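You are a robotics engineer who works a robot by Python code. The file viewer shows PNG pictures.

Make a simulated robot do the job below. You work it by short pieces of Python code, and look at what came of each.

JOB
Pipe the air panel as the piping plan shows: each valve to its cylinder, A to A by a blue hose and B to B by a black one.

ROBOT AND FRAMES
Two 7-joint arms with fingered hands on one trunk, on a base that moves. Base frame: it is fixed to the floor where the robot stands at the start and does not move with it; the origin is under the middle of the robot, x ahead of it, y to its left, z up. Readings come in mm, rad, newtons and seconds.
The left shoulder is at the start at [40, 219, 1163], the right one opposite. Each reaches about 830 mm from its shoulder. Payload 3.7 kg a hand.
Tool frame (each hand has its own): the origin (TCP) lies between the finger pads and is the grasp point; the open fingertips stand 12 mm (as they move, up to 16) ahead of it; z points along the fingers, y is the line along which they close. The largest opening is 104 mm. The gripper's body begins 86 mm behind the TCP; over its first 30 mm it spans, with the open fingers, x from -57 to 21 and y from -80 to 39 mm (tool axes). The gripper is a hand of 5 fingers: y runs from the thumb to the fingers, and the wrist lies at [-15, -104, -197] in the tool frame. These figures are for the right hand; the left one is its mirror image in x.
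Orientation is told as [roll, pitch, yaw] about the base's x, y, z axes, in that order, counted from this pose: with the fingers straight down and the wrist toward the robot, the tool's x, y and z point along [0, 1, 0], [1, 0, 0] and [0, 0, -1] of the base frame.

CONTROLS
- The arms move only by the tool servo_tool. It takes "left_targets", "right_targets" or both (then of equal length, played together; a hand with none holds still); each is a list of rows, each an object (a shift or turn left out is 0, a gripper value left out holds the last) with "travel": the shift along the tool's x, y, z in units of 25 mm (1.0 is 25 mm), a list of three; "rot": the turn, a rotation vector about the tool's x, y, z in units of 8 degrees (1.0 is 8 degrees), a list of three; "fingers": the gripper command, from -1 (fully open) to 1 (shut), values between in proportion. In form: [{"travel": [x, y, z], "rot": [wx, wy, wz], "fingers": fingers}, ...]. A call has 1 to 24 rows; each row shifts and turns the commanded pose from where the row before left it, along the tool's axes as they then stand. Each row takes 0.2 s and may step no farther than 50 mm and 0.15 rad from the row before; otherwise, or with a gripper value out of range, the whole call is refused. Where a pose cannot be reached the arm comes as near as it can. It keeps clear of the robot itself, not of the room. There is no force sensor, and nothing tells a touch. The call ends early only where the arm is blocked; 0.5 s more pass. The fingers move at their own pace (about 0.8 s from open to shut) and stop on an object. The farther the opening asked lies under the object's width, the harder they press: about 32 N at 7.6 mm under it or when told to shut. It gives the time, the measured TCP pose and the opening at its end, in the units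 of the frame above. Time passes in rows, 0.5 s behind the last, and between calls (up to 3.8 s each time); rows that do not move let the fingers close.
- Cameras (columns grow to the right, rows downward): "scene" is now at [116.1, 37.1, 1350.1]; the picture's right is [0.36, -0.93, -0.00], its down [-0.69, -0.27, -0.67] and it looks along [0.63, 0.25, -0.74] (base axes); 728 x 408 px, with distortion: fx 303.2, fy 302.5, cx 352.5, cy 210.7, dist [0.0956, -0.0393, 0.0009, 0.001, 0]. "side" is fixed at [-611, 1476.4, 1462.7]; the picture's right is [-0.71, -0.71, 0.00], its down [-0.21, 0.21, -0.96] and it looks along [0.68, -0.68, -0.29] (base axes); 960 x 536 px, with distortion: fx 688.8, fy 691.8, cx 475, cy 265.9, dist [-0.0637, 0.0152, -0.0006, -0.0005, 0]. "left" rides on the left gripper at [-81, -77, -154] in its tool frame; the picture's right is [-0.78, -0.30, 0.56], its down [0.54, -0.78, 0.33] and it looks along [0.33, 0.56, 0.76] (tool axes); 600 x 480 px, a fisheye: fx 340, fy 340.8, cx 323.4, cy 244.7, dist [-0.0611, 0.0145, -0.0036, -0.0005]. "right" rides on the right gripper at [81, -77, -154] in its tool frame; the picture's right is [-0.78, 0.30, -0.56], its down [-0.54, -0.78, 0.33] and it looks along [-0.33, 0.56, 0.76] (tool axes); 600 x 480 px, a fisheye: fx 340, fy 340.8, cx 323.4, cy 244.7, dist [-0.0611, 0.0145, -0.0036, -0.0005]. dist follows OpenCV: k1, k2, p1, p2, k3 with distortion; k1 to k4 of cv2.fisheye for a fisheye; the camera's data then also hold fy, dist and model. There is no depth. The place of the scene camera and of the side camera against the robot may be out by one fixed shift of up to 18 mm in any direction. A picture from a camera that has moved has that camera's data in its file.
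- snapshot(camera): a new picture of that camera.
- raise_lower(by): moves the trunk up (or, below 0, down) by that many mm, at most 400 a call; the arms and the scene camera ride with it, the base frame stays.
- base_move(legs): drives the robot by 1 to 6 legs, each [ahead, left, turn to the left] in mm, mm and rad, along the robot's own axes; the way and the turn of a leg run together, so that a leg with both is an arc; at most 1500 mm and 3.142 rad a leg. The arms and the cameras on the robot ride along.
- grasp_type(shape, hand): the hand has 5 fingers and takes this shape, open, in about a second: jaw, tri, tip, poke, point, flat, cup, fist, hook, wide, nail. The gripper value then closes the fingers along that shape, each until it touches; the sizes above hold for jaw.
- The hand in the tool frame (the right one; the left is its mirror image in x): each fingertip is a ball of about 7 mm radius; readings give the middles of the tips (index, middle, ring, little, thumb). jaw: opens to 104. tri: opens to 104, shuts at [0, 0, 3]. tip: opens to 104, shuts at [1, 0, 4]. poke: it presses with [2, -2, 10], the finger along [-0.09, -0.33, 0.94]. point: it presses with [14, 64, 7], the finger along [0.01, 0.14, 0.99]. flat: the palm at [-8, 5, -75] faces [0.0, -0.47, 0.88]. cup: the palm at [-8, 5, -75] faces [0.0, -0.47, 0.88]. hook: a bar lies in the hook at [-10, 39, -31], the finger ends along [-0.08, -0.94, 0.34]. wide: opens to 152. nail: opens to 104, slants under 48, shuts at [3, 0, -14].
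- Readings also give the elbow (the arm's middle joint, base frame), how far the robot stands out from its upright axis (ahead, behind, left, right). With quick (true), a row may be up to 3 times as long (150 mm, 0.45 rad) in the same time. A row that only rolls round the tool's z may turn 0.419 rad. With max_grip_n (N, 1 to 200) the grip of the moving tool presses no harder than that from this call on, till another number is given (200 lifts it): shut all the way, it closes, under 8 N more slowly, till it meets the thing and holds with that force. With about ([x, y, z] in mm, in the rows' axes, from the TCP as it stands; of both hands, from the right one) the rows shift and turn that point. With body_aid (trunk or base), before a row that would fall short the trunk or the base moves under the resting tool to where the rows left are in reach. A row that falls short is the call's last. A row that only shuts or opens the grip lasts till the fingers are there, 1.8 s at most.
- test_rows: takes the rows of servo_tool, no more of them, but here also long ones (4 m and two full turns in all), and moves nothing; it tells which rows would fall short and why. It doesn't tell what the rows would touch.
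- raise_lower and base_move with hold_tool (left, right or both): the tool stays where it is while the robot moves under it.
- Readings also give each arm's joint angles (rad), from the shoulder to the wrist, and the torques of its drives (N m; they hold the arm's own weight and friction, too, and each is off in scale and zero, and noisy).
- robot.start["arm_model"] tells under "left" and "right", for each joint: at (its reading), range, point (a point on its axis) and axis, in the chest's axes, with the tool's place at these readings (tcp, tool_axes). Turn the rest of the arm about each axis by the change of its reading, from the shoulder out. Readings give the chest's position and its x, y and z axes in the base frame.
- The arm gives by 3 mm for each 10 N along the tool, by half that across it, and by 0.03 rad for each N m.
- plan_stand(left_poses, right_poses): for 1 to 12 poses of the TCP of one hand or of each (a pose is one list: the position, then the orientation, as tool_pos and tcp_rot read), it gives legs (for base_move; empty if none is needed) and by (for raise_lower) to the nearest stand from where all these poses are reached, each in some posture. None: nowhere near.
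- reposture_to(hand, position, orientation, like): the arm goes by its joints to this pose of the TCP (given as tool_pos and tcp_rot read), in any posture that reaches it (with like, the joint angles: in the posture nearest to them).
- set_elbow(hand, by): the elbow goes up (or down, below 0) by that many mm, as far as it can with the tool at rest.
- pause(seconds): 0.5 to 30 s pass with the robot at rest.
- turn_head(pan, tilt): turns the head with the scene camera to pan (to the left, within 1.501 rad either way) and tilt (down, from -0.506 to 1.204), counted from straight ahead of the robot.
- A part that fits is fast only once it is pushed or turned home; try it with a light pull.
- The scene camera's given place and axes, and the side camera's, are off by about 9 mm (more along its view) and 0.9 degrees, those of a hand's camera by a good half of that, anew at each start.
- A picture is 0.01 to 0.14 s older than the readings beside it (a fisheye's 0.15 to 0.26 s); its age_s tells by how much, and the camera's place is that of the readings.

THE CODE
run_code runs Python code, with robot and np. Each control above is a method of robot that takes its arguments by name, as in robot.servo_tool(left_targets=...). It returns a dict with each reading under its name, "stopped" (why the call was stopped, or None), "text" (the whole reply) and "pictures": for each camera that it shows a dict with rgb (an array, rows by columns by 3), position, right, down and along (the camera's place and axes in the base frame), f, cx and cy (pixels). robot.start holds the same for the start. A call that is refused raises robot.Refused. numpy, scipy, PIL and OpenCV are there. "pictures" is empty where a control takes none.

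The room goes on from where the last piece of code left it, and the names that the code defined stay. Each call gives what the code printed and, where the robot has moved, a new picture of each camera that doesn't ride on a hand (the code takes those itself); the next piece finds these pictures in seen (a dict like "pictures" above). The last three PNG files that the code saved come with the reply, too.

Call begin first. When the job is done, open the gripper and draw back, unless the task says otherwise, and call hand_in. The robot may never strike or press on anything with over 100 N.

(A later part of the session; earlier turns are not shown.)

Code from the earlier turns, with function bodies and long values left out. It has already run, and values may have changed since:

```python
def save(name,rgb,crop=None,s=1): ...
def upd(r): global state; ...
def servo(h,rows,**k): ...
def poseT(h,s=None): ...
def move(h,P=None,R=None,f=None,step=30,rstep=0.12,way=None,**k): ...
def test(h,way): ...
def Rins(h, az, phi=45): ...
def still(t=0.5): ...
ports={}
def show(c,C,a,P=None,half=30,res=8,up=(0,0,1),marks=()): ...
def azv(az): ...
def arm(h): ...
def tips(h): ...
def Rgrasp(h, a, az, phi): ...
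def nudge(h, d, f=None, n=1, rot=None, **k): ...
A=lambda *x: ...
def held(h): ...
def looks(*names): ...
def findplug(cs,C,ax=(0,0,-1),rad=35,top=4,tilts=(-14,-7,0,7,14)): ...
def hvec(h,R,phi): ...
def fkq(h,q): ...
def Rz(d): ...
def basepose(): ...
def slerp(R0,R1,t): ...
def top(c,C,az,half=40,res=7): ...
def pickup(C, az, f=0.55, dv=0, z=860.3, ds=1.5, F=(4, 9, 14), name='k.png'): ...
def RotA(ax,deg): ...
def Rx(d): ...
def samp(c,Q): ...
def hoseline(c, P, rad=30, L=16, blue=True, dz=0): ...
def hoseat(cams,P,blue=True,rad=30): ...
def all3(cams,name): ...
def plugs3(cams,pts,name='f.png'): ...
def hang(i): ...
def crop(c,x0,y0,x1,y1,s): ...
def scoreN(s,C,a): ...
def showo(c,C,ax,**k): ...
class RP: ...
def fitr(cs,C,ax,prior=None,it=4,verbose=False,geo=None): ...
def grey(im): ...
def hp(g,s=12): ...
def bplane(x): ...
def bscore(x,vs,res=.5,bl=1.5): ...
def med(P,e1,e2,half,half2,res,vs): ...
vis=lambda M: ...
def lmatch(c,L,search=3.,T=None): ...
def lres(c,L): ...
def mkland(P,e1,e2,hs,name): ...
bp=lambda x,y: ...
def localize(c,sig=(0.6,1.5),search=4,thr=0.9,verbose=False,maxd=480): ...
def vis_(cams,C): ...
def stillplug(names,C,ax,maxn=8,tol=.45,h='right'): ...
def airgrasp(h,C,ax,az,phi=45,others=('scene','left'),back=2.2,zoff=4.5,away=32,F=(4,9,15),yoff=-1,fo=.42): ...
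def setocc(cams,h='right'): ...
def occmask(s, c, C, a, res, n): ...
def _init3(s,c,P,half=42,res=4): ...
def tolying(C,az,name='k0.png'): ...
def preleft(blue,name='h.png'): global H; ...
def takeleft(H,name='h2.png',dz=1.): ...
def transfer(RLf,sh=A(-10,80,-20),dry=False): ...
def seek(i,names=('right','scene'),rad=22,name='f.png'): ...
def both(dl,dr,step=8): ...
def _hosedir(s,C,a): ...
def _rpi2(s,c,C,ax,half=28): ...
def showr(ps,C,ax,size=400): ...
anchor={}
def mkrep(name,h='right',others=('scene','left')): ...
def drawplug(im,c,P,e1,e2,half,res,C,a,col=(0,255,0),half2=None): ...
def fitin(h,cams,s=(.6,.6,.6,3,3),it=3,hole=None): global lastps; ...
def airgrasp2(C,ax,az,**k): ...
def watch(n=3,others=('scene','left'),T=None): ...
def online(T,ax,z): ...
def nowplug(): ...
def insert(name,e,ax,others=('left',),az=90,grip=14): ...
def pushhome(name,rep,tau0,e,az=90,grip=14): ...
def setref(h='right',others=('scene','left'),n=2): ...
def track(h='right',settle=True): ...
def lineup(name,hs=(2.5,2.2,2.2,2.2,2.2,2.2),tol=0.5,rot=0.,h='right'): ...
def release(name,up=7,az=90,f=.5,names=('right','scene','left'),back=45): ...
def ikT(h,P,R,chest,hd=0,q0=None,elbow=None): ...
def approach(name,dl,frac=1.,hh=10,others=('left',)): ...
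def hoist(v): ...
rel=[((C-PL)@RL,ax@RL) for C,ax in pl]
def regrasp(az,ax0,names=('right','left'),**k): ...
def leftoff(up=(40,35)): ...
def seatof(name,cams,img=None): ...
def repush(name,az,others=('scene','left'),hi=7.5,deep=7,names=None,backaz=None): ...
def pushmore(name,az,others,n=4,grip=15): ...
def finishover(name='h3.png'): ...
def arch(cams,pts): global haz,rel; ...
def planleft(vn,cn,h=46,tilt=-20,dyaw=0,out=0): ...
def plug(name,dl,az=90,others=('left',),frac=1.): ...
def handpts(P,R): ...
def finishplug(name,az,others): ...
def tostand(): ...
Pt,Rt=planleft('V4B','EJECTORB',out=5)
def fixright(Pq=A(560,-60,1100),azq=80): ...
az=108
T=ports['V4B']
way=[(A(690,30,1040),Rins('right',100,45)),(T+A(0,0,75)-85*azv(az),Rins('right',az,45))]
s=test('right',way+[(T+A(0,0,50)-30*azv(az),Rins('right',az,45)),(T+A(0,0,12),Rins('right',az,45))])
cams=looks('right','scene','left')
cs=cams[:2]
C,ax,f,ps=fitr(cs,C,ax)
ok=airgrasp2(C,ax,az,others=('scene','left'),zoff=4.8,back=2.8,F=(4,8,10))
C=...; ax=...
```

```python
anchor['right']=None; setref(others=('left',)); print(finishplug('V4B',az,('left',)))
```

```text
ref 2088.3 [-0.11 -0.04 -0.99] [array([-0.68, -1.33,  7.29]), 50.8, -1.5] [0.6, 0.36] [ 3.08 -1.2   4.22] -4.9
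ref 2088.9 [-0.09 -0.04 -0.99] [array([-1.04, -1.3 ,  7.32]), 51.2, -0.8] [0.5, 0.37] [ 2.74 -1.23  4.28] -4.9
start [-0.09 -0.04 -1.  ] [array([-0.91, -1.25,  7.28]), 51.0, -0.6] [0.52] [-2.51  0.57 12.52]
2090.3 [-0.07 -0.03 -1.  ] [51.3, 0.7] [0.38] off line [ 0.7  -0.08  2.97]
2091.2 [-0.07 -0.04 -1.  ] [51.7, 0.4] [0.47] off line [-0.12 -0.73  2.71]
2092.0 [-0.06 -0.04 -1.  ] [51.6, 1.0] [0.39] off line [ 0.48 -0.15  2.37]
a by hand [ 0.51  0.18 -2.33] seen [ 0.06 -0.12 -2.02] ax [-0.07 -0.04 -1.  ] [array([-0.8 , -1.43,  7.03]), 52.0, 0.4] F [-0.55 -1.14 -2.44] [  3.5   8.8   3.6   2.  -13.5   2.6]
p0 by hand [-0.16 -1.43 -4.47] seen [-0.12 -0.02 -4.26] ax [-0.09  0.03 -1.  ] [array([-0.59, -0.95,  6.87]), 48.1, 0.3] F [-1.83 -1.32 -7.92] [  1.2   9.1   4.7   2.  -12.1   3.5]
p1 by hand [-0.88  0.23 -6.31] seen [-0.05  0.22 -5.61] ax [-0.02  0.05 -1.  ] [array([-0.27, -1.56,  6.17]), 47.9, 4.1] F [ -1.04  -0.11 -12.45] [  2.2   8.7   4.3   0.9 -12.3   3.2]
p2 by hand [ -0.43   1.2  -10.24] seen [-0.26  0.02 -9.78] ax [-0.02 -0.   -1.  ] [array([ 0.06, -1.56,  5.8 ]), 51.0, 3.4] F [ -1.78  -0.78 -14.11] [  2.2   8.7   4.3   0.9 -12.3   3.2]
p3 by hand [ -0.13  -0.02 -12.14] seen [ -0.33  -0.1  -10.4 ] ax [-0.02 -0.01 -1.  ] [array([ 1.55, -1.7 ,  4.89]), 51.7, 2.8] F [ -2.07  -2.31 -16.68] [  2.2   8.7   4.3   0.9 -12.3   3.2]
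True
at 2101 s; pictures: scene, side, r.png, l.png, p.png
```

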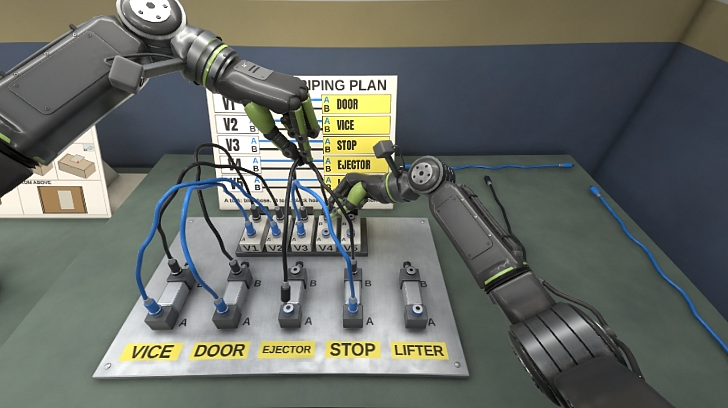

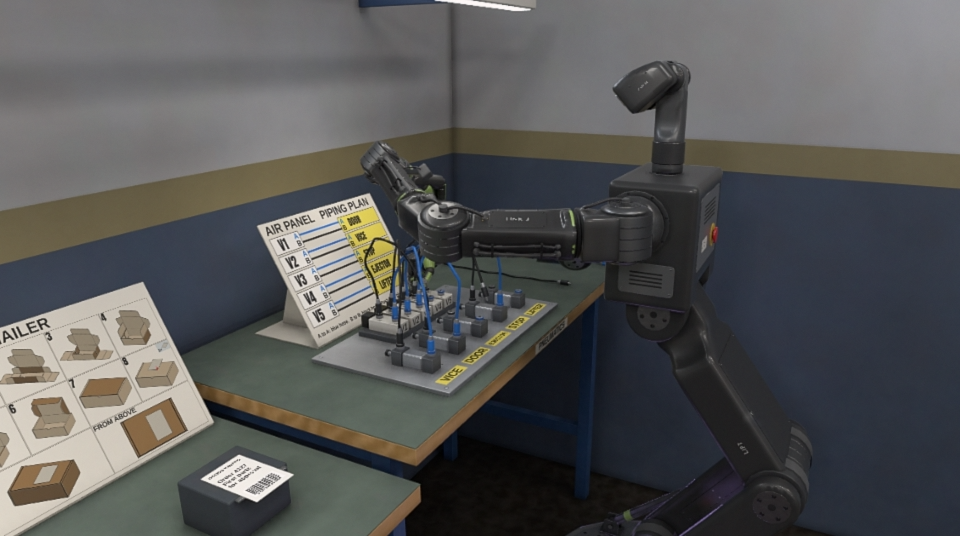

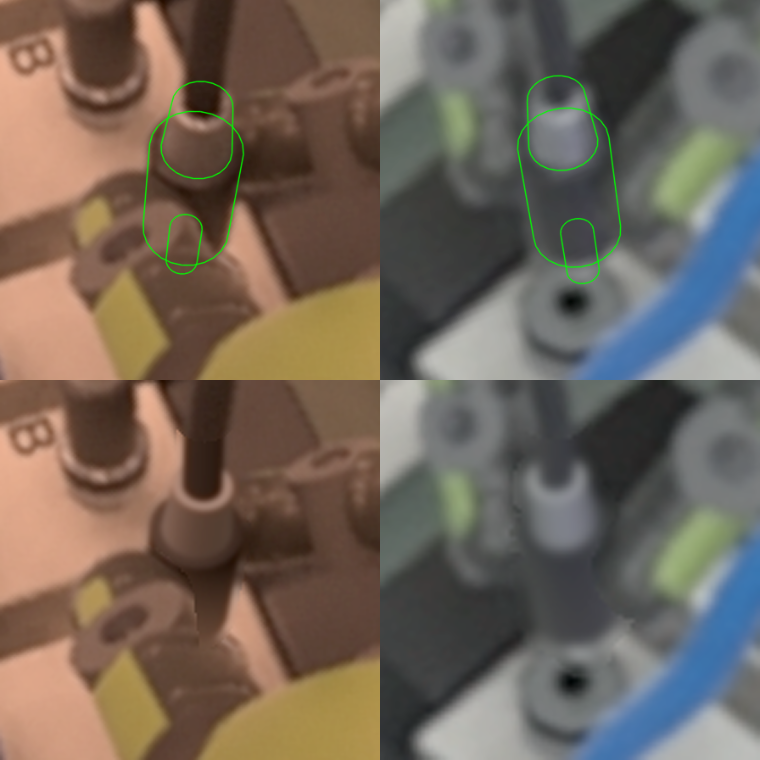

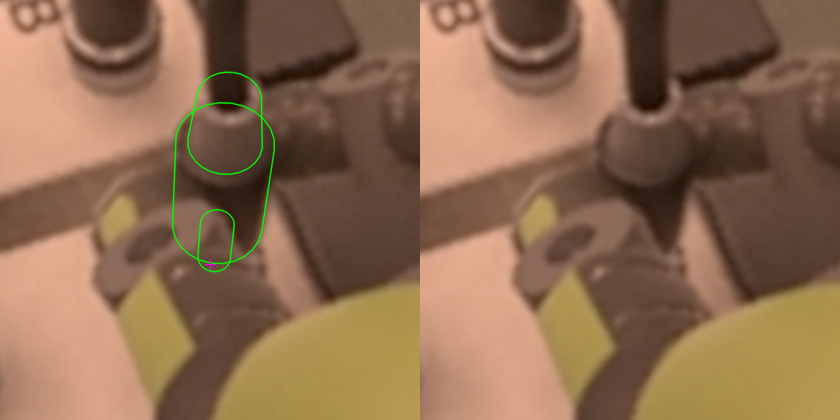

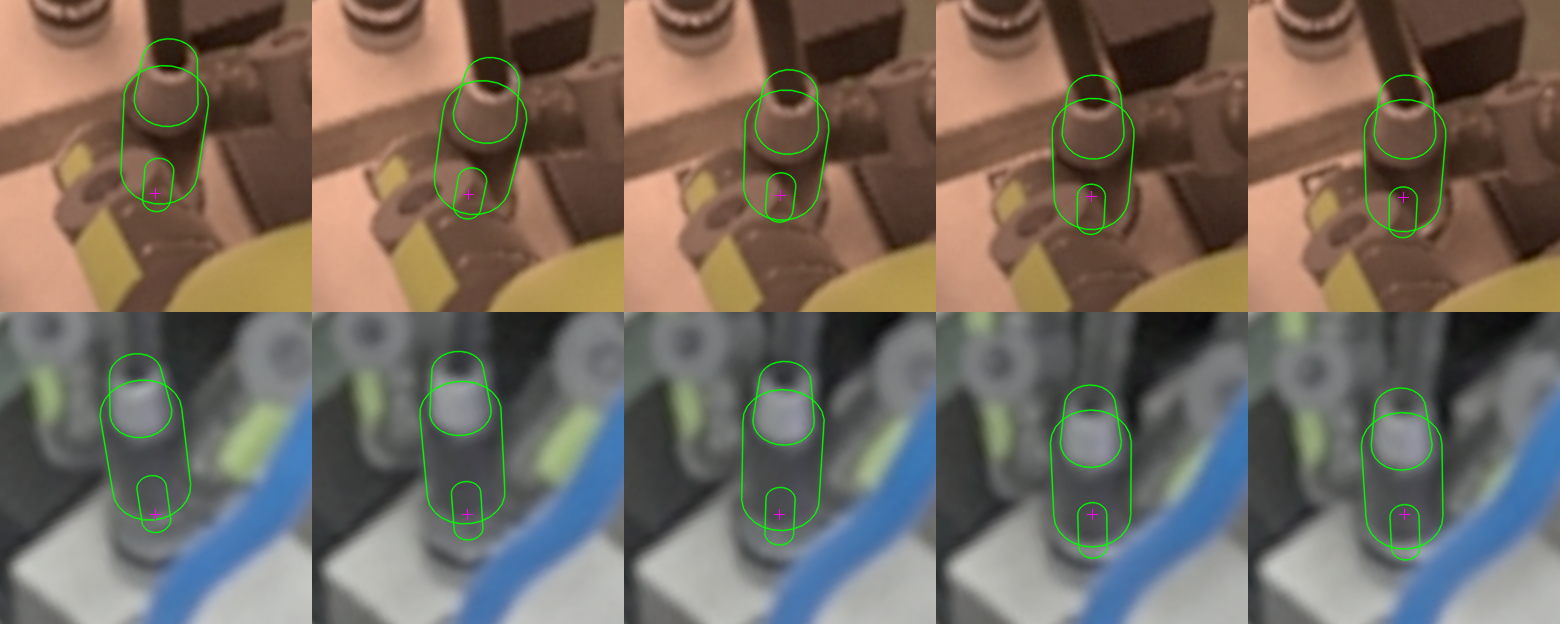

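```python
cams=release('V4B',up=5,az=az,names=('right','left'))
move('right',way=[(A(750,130,975),Rins('right',104,45)),(A(660,30,1000),Rins('right',95,45))],step=25); arm('right')
move('left',A(676,262,1103),Rt,step=8); print(hang(0))
r=upd(robot.raise_lower(by=45,hold_tool='both')); r=upd(robot.base_move(legs=[[10,-70,0]],hold_tool='both')); print(r['stopped'],basepose(),poseT('left')[0]); arm('left'); arm('right')
T=ports['EJECTORB']; az=45
way=[(A(545,50,975),Rins('right',90,45)),(A(450,105,950),Rins('right',90,42)),(A(448,225,950),Rins('right',78,42)),(A(485,278,965),Rins('right',58,44))]
s=test('right',way+[(A(560,300,955),Rins('right',az,45)),(T+A(0,0,12),Rins('right',az,45))]); print(s.split('\n')[0])
print(ikT('right',T+A(0,0,12),Rins('right',az,45),basepose()[0]))
```

```text
V4B seated [-0.   -0.02 10.17] [-0.01 -0.01 -1.  ] [0.45, 0.67]
miss right [0.88 4.28 0.9 ] 0.1
right q [ 0.64  0.76 -0.34  1.79  1.31 -1.17  0.67] elbow [ 323.91 -233.09  996.3 ] tcp [659.12  25.72 999.1 ] w 29.6
(array([545.73, 319.39, 964.77]), array([-0.38,  0.19, -0.9 ]))
None (array([ 140.88,  129.36, 1215.  ]), np.float64(-0.04007524109894028)) [ 674.03  265.01 1103.9 ]
left q [ 1.47  0.63 -1.2   1.08  2.3  -1.51 -1.26] elbow [ 445.76  519.16 1196.3 ] tcp [ 674.03  265.01 1103.9 ] w 0.0
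right q [ 0.58  0.63 -0.45  1.85  1.1  -1.1   0.79] elbow [ 335.16 -268.11 1008.9 ] tcp [ 659.66   26.81 1000.1 ] w 29.6
right hand would fall short: row 2, 3 (row 2: joint 4 at its end (1 is at the shoulder); short by 23.0 mm and 0.017 rad; another posture of the arm reaches the last pose; with body_aid the robot looks for a place from which the rows are in reach)
(array([ 0.5 , -0.21, -1.13,  1.58, -0.52, -1.58,  2.13]), np.float64(0.0), array([332.9 ,  -7.75, 950.41]))
at 2113 s; pictures: scene, side, s.png
```

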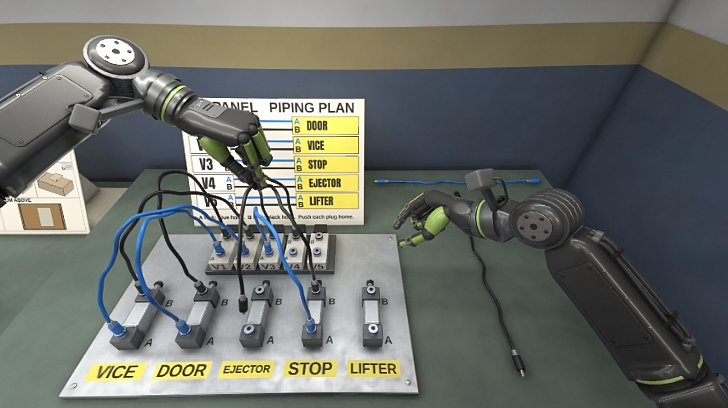

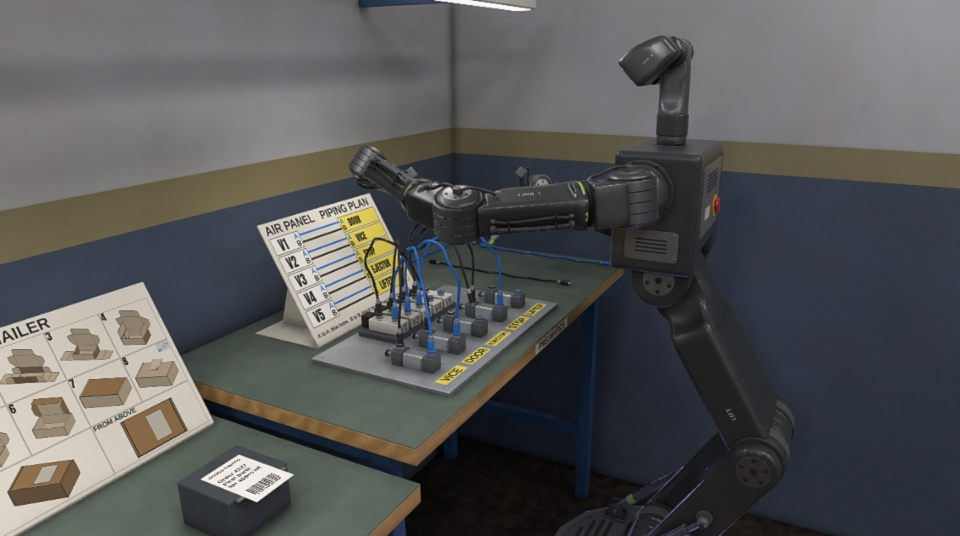

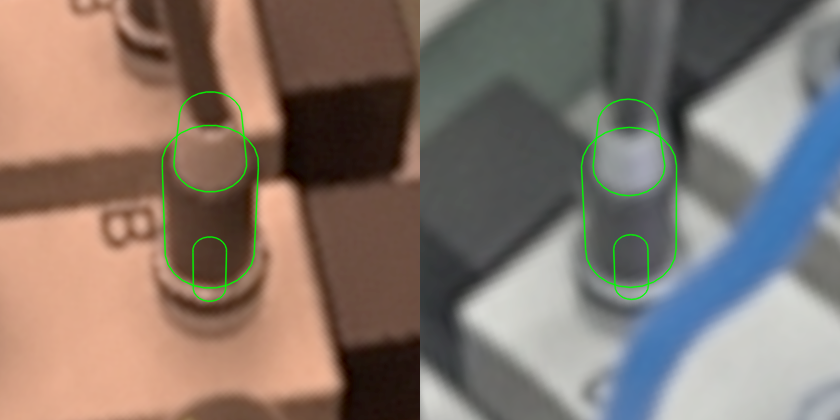

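```python
r=upd(robot.base_move(legs=[[-18,-8,0]],hold_tool='both')); print(r['stopped'],basepose(),poseT('left')[0]); arm('left')
way=[(A(545,55,970),Rins('right',90,45)),(A(460,120,942),Rins('right',90,40)),(A(452,228,948),Rins('right',78,42)),(A(485,280,965),Rins('right',58,44))]
s=test('right',way+[(A(560,300,955),Rins('right',az,45)),(T+A(0,0,12),Rins('right',az,45))]); print(s.split('\n')[0])
if s.startswith('every'):
    move('right',way=way,step=22); arm('right'); still(1)
    C,ax=seek(0,names=('right','scene','left'),rad=16)
```

```text
None (array([ 123.55,  121.59, 1215.  ]), np.float64(-0.034594956306960946)) [ 672.96  262.52 1104.7 ]
left q [ 1.49  0.57 -1.2   0.94  2.29 -1.57 -1.32] elbow [ 436.53  497.51 1201.3 ] tcp [ 672.96  262.52 1104.7 ] w 0.0
every row is in reach
right q [ 0.78 -0.07 -1.48  2.01 -0.17 -1.9   2.31] elbow [384.15 -59.62 993.3 ] tcp [484.29 279.52 965.4 ] w 29.6
expected [545.16 323.55 965.89] [-0.39  0.19 -0.9 ] found [548.01 339.24 972.67] [-0.59 -0.07 -0.8 ] [71, 61]
[558.92 343.4  962.91] [-0.48 -0.04 -0.88] [0.71, 1.07]
at 2123 s; pictures: scene, side, e_f.png, f.png
```

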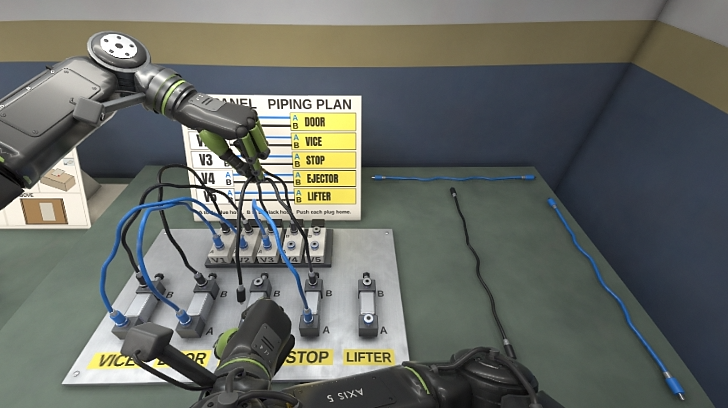

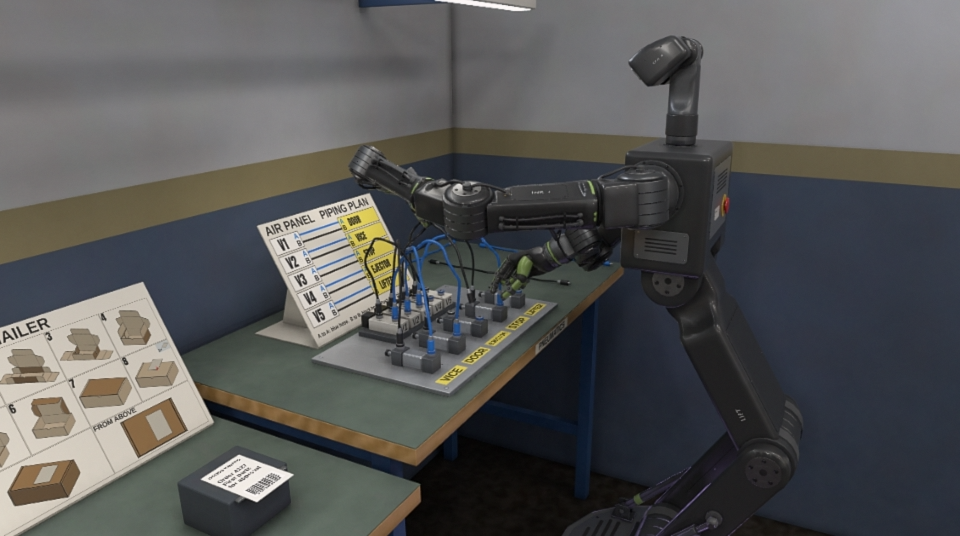

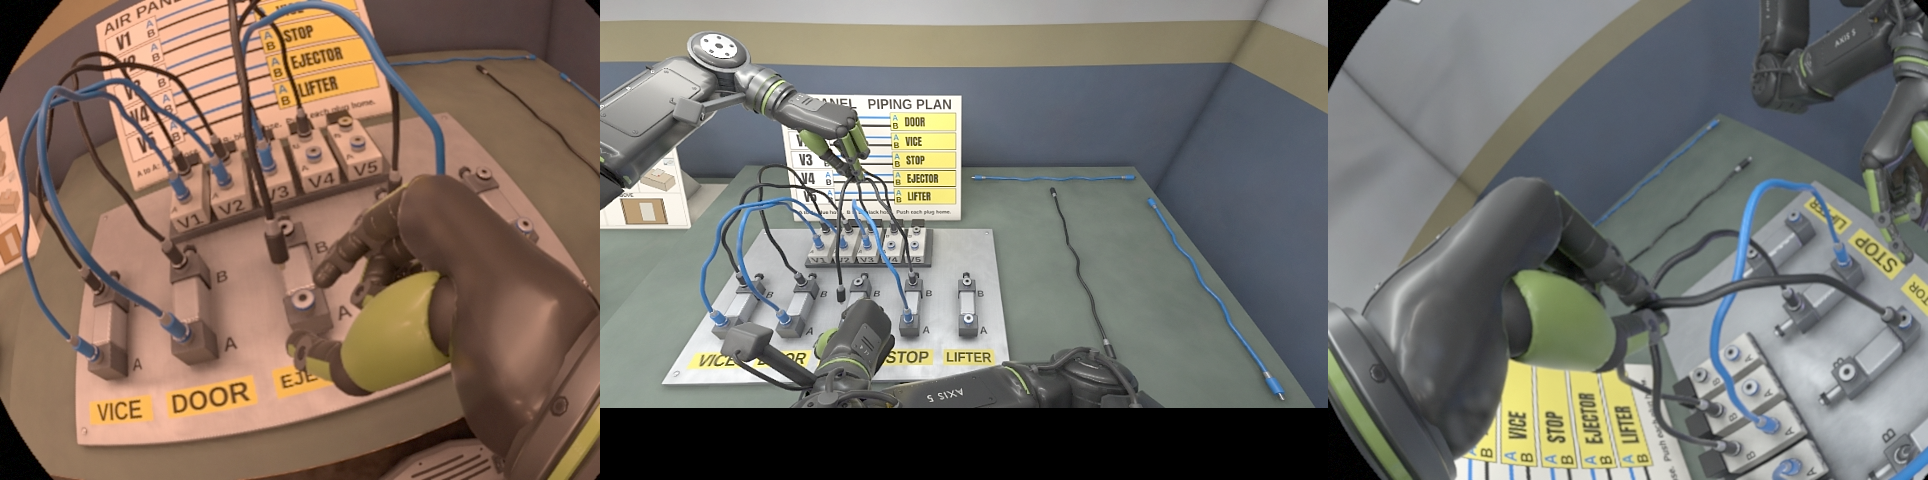

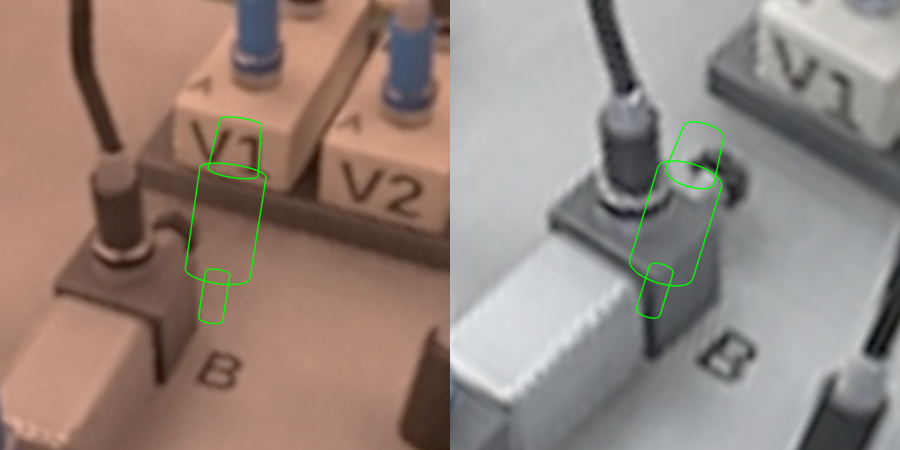

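```python
cams=looks('right','scene','left'); setocc(cams)
pl=plugs3(cams,[[(276,247),(240,295),(572,319)]]); C,ax=pl[0]; C,ax,f,ps=fitr(cams,C,ax); print(C,ax,f)
save('f.png',np.hstack([show(c,C,ax,half=40,res=5) for c in cams]))
for az_ in (45,52): 
    Rg=Rgrasp('right',ax,az_,45); print(az_,handpts(C-28*hvec('right',Rg,45),Rg)); print(handpts(C,Rg))
print(handpts(T+A(0,0,12),Rins('right',45,45)))
```

```text
[548.15 293.02 947.35] [-0.38  0.08 -0.92] [133, 148, 71] rel left [-125.73   28.17 -158.05] 203.90965275759075
[547.83 293.22 946.32] [-0.36  0.08 -0.93] [0.5, 0.48, 0.38]
45 {'knuckle': array([552., 217., 981.]), 'back': array([ 528.,  191., 1007.]), 'back2': array([504., 172., 999.]), 'wrist': array([ 408.,  229., 1134.]), 'cam': array([ 505.,  277., 1141.]), 'thumbbase': array([ 475.,  270., 1041.])}
{'knuckle': array([571., 237., 975.]), 'back': array([ 546.,  211., 1001.]), 'back2': array([522., 192., 994.]), 'wrist': array([ 427.,  249., 1128.]), 'cam': array([ 523.,  297., 1135.]), 'thumbbase': array([ 494.,  290., 1035.])}
52 {'knuckle': array([560., 216., 978.]), 'back': array([ 539.,  187., 1002.]), 'back2': array([517., 166., 994.]), 'wrist': array([ 415.,  205., 1129.]), 'cam': array([ 505.,  264., 1139.]), 'thumbbase': array([ 478.,  257., 1039.])}
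{'knuckle': array([577., 238., 973.]), 'back': array([555., 209., 997.]), 'back2': array([534., 188., 989.]), 'wrist': array([ 431.,  227., 1125.]), 'cam': array([ 522.,  286., 1135.]), 'thumbbase': array([ 494.,  280., 1035.])}
{'knuckle': array([614., 233., 955.]), 'back': array([582., 210., 972.]), 'back2': array([562., 190., 958.]), 'wrist': array([ 424.,  255., 1044.]), 'cam': array([ 513.,  305., 1081.]), 'thumbbase': array([522., 290., 979.])}
at 2124 s; pictures: scene, side, f.png
```

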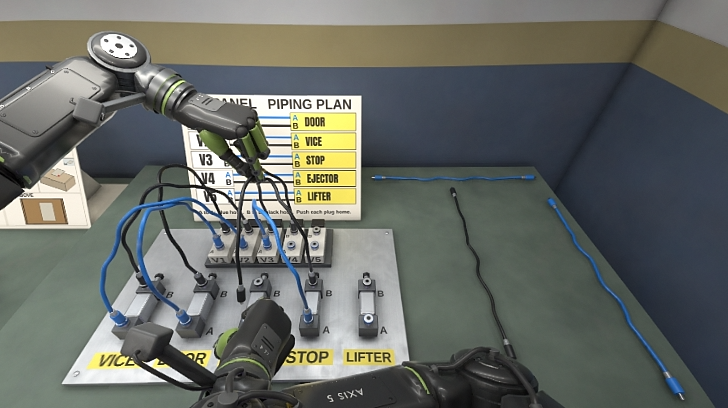

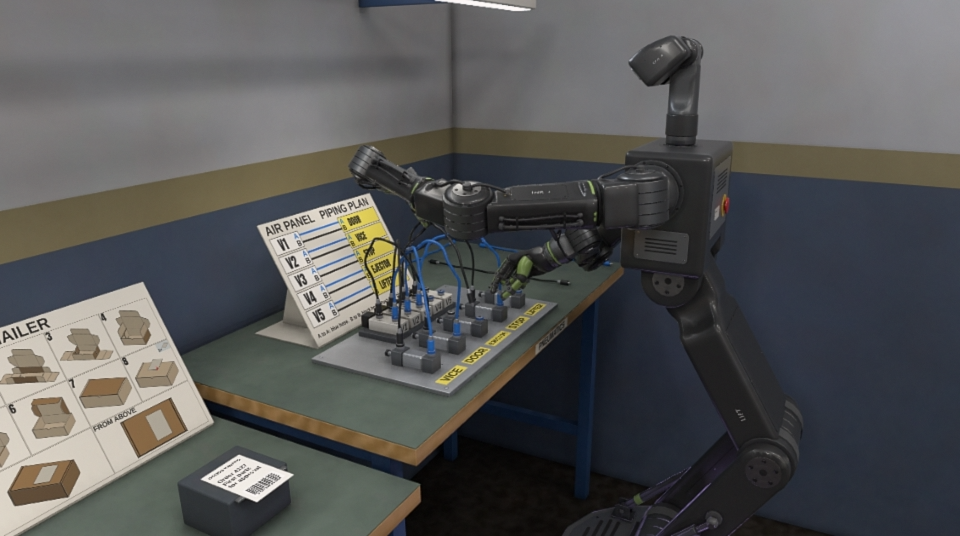

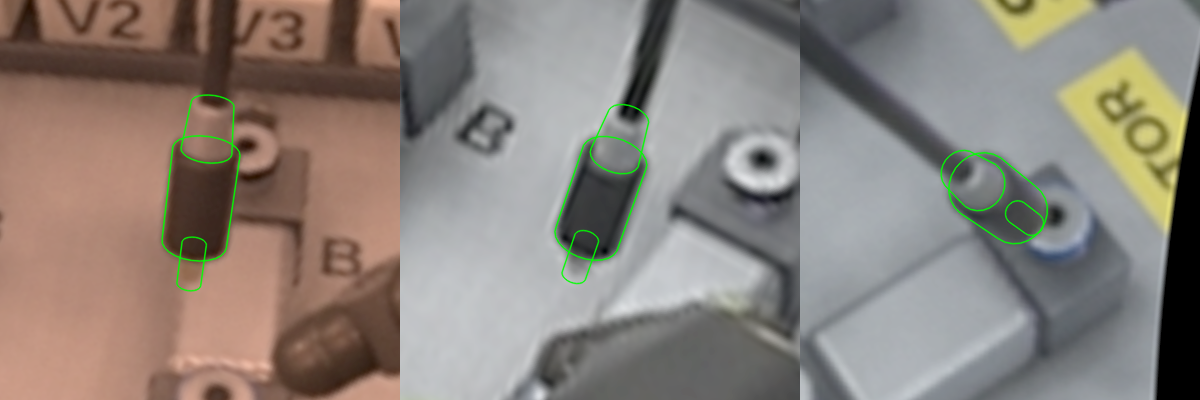

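```python
PL,RL=poseT('left'); rel[0]=((C-PL)@RL,ax@RL)
move('left',PL+A(2,9,0),Rz(-12)@RL,rstep=.04,step=5); still(1.5)
C,ax=seek(0,names=('right','scene','left'),rad=14)
Rg=Rgrasp('right',ax,45,45); print(handpts(C-26*hvec('right',Rg,45),Rg)); print(handpts(C,Rg)); print(test('right',[(C-26*hvec('right',Rg,45),Rg),(C,Rg),(T+A(0,0,12),Rins('right',45,45))]).split('\n')[0])
```

```text
miss left [1.01 3.03 0.6 ] 0.4
expected [556.72 325.42 946.46] [-0.34  0.15 -0.93] found [556.33 324.65 948.8 ] [-0.36  0.14 -0.92] [154, 131, 65]
[556.38 324.97 947.61] [-0.34  0.14 -0.93] [0.44, 0.45, 0.38]
{'knuckle': array([560., 248., 977.]), 'back': array([ 535.,  221., 1001.]), 'back2': array([511., 203., 992.]), 'wrist': array([ 413.,  252., 1128.]), 'cam': array([ 510.,  299., 1139.]), 'thumbbase': array([ 483.,  298., 1039.])}
{'knuckle': array([578., 266., 974.]), 'back': array([553., 240., 997.]), 'back2': array([529., 221., 988.]), 'wrist': array([ 431.,  271., 1124.]), 'cam': array([ 528.,  318., 1136.]), 'thumbbase': array([ 501.,  317., 1035.])}
every row is in reach
at 2128 s; pictures: scene, side, e_f.png, f.png
```

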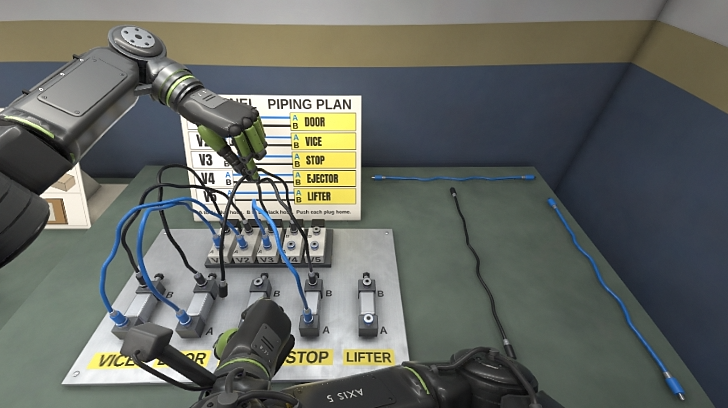

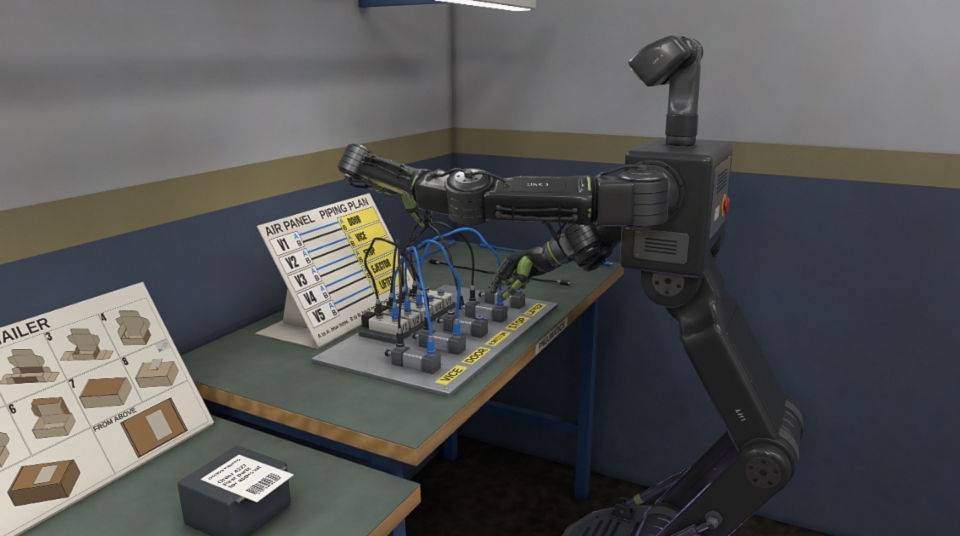

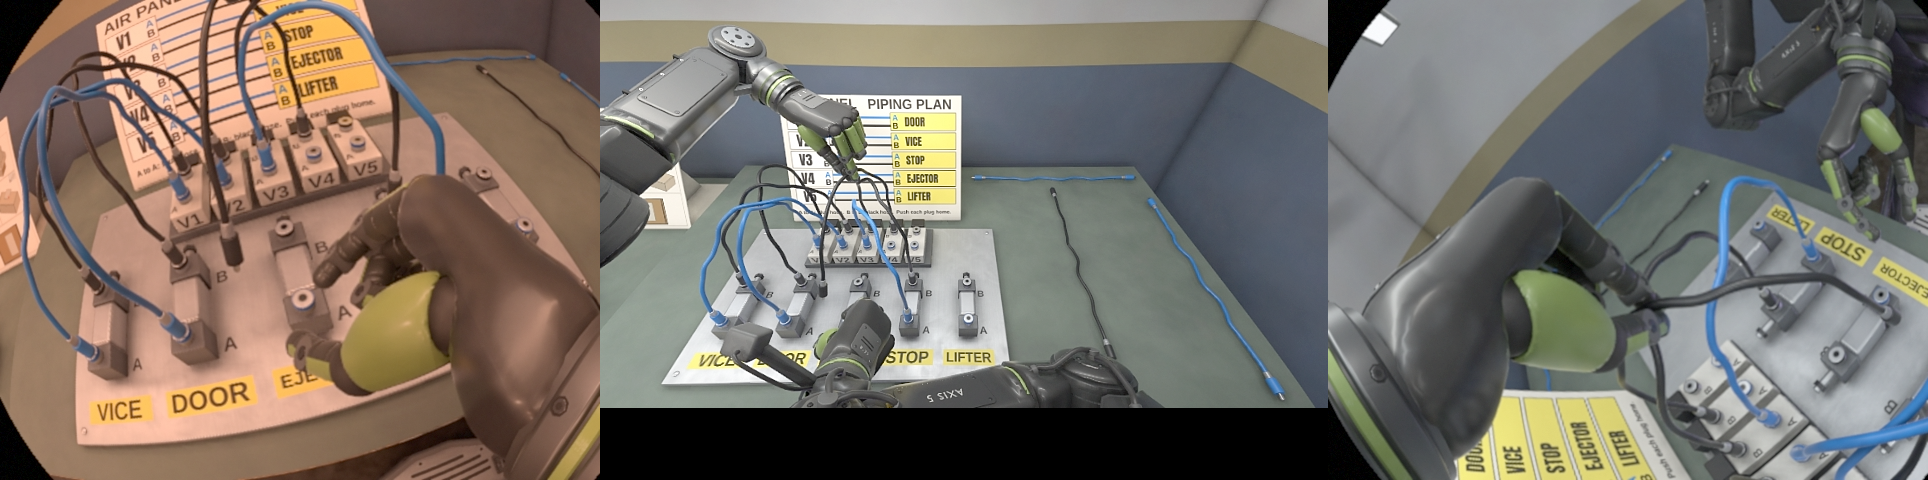

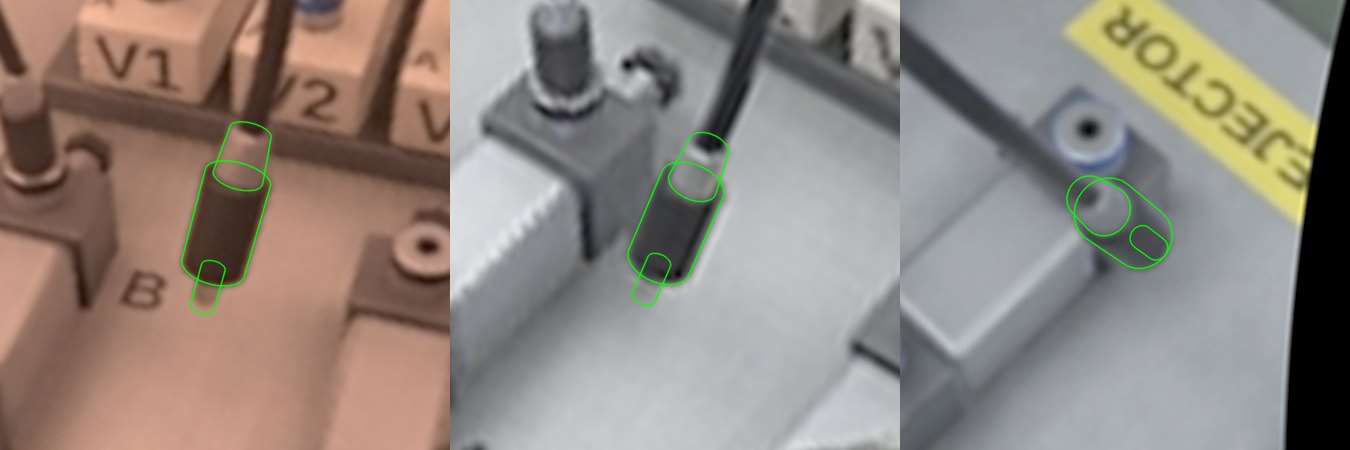

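```python
az=45; ax0=ax.copy()
move('right',A(505,305,962),Rins('right',50,45),step=15)
ok=airgrasp2(C,ax,az,others=('left',),zoff=4.9,back=2.8,F=(4,8,10),away=26); print(ok); arm('right')
if ok: C,ax=approach('EJECTORB',A(3,-5,-3),.9,others=('left',)); print(tips('right')[0].ravel())
```

```text
near [556.86 325.55 948.24] (array([15.75, -0.98, 26.41]), 44.1, -0.3) [0.44, 0.52]
in [556.88 325.66 948.14] (array([-2.28, -1.11,  6.91]), 44.0, -0.1) [0.46, 0.48]
F 4 [  1.7  13.1   4.4  -0.5 -11.9   3.3] 10.8
F 8 [  0.9  12.5   4.1  -0.4 -11.2   3.1] 9.3
F 10 [  0.9  12.5   4.1  -0.4 -11.2   3.1] 8.4
held [array([-1.05,  0.79,  7.33]), 43.5, -0.6] [0.57, 0.54]
anchor 4.38323079304929
True
right q [ 1.05 -0.18 -1.38  1.58  0.4  -1.75  2.62] elbow [ 429.75  -23.37 1067.5 ] tcp [556.01 320.86 954.1 ] w 8.4
ref 2140.0 [ 0.   -0.03 -1.  ] [array([-0.89,  0.82,  8.77]), 44.0, 3.1] [0.41, 0.34] [2.42 0.56 5.35] -4.8
ref 2144.8 [-0.03 -0.01 -1.  ] [array([ 1.86,  0.66, 10.81]), 44.6, 0.7] [0.45, 0.4] [5.21 0.6  7.41] -4.8
[  1.3  10.7   4.2   1.  -10.1   2.3]
at 2145 s; pictures: scene, side, g.png, r.png
```

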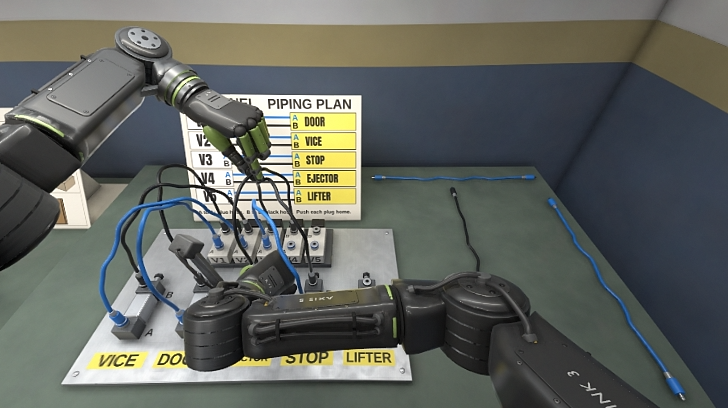

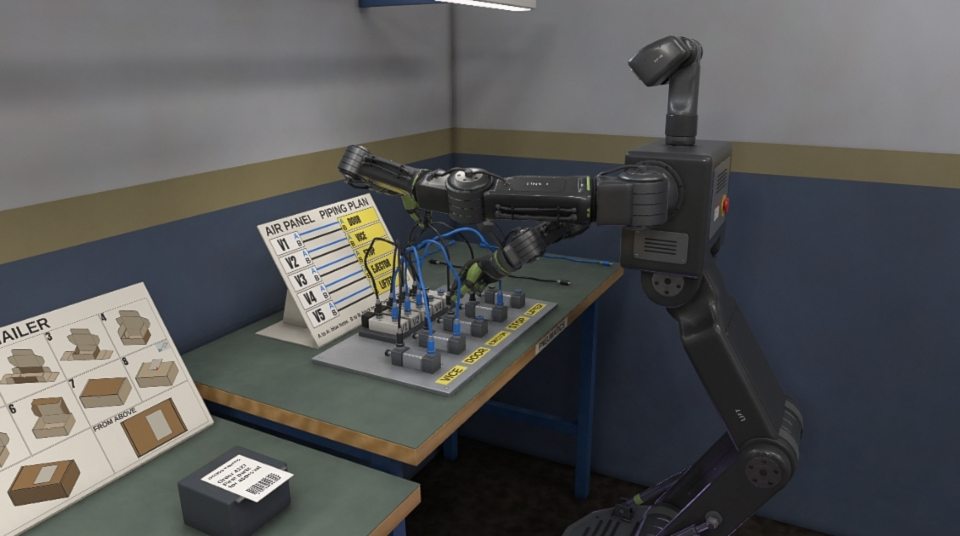

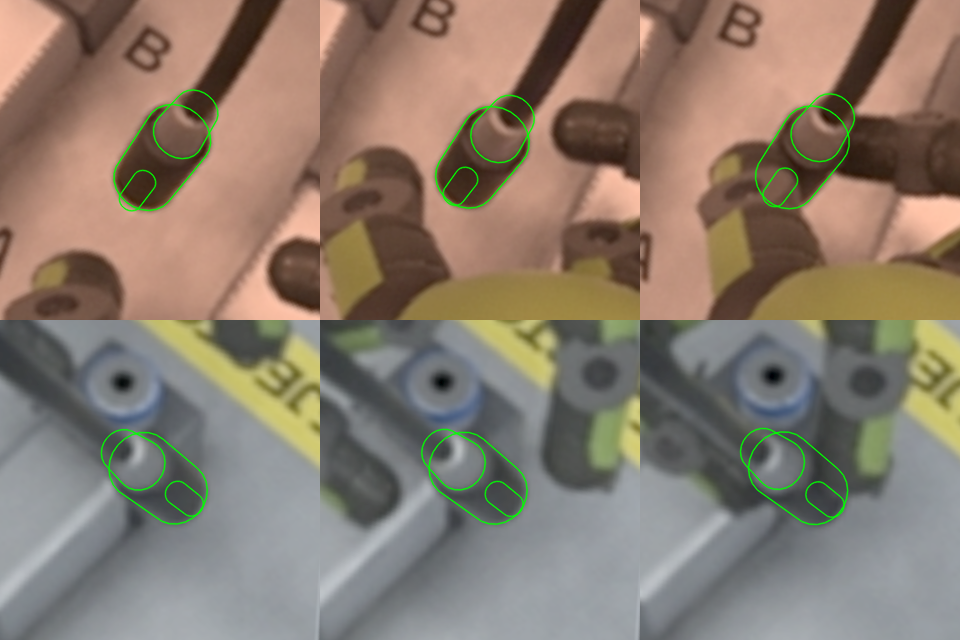

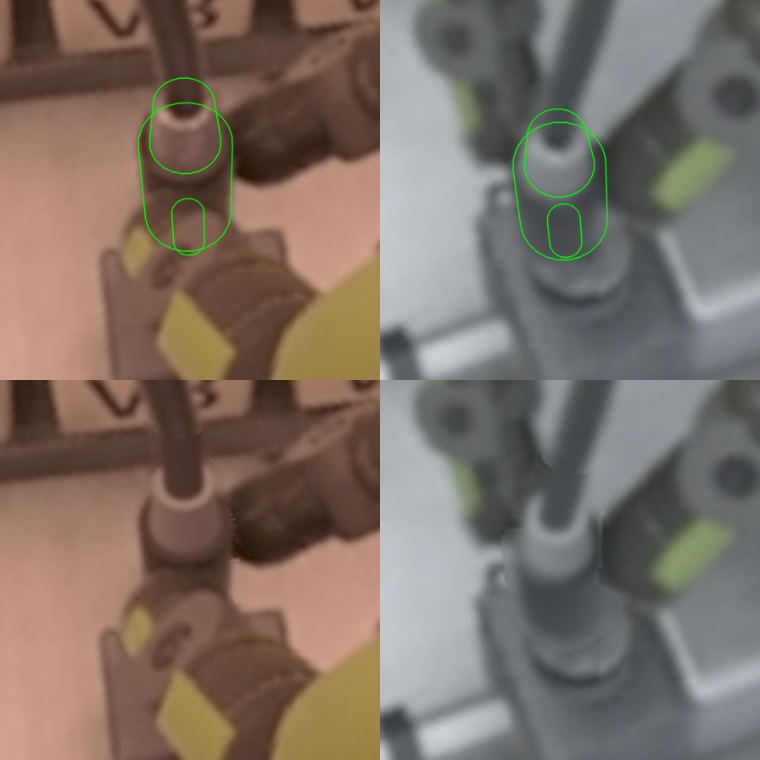

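```python
servo('right',[{'fingers':1}],max_grip_n=5); anchor['right']=None
setref(others=('left',),n=1); print(tips('right')[0].ravel())
if held('right')>17:
    e,ax=lineup('EJECTORB',hs=(2.2,2.0,2.0,2.0),tol=.7)
    if np.hypot(*e[:2])<1.0:
        rep=mkrep('EJECTORB',others=('left',)); nudge('right',A(-.7*e[0],-.7*e[1],0)+ax*(e[2]+4),n=2); e=rep('a')
```

```text
ref 2146.5 [-0.25 -0.1  -0.96] [array([2.88, 0.86, 9.53]), 57.2, -4.3] [0.61, 0.76] [4.39 1.   8.55] -1.8
[ 2.6  6.1  3.9 -0.2 -4.3  3.3]
at 2147 s; pictures: scene, side, r.png
```

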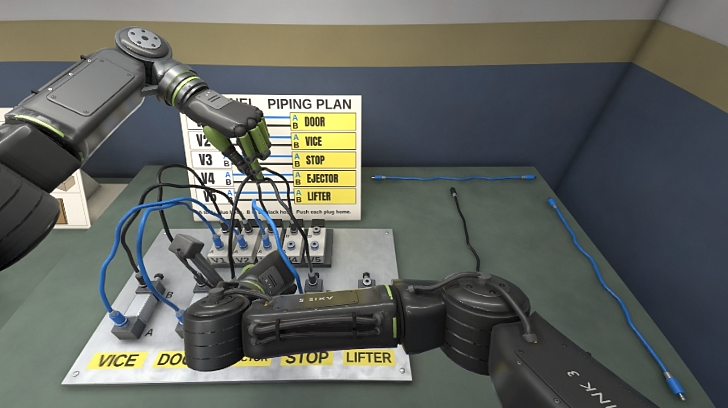

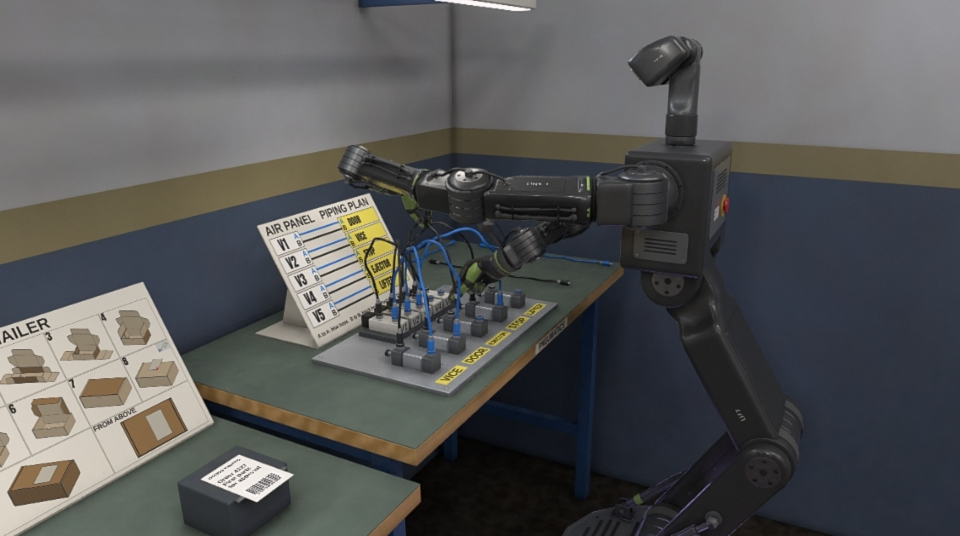

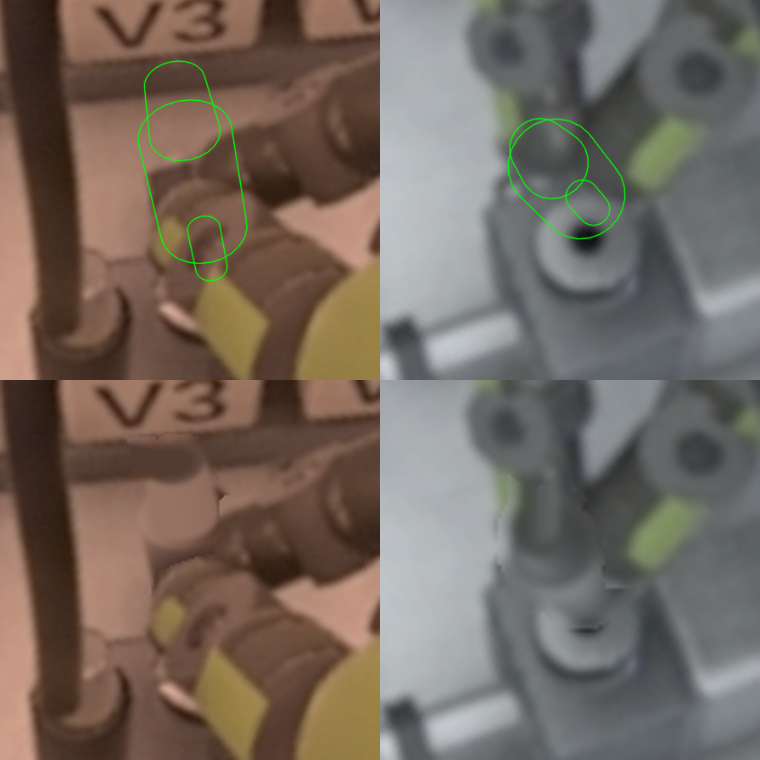

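```python
P,R=poseT('right')
move('right',way=[(P+A(-35,-8,8),R),(A(520,292,962),Rins('right',48,45))],step=10); servo('right',[{'fingers':.42},{},{}],max_grip_n=4); still(2.5)
cams=looks('right','scene','left'); setocc(cams); all3(cams,'a.png'); cs=[cams[0],cams[2]]
C,ax,f=findplug(cs,A(560,320,944),ax0,rad=12); C,ax,f,ps=fitr(cs,C,ax); print(C,ax,f)
save('f.png',np.hstack([show(c,C,ax,half=40,res=5) for c in cams]))
```

```text
[562.5  317.36 941.52] [-0.34  0.14 -0.93] [0.41, 0.27]
at 2155 s; pictures: scene, side, a.png, f.png
```

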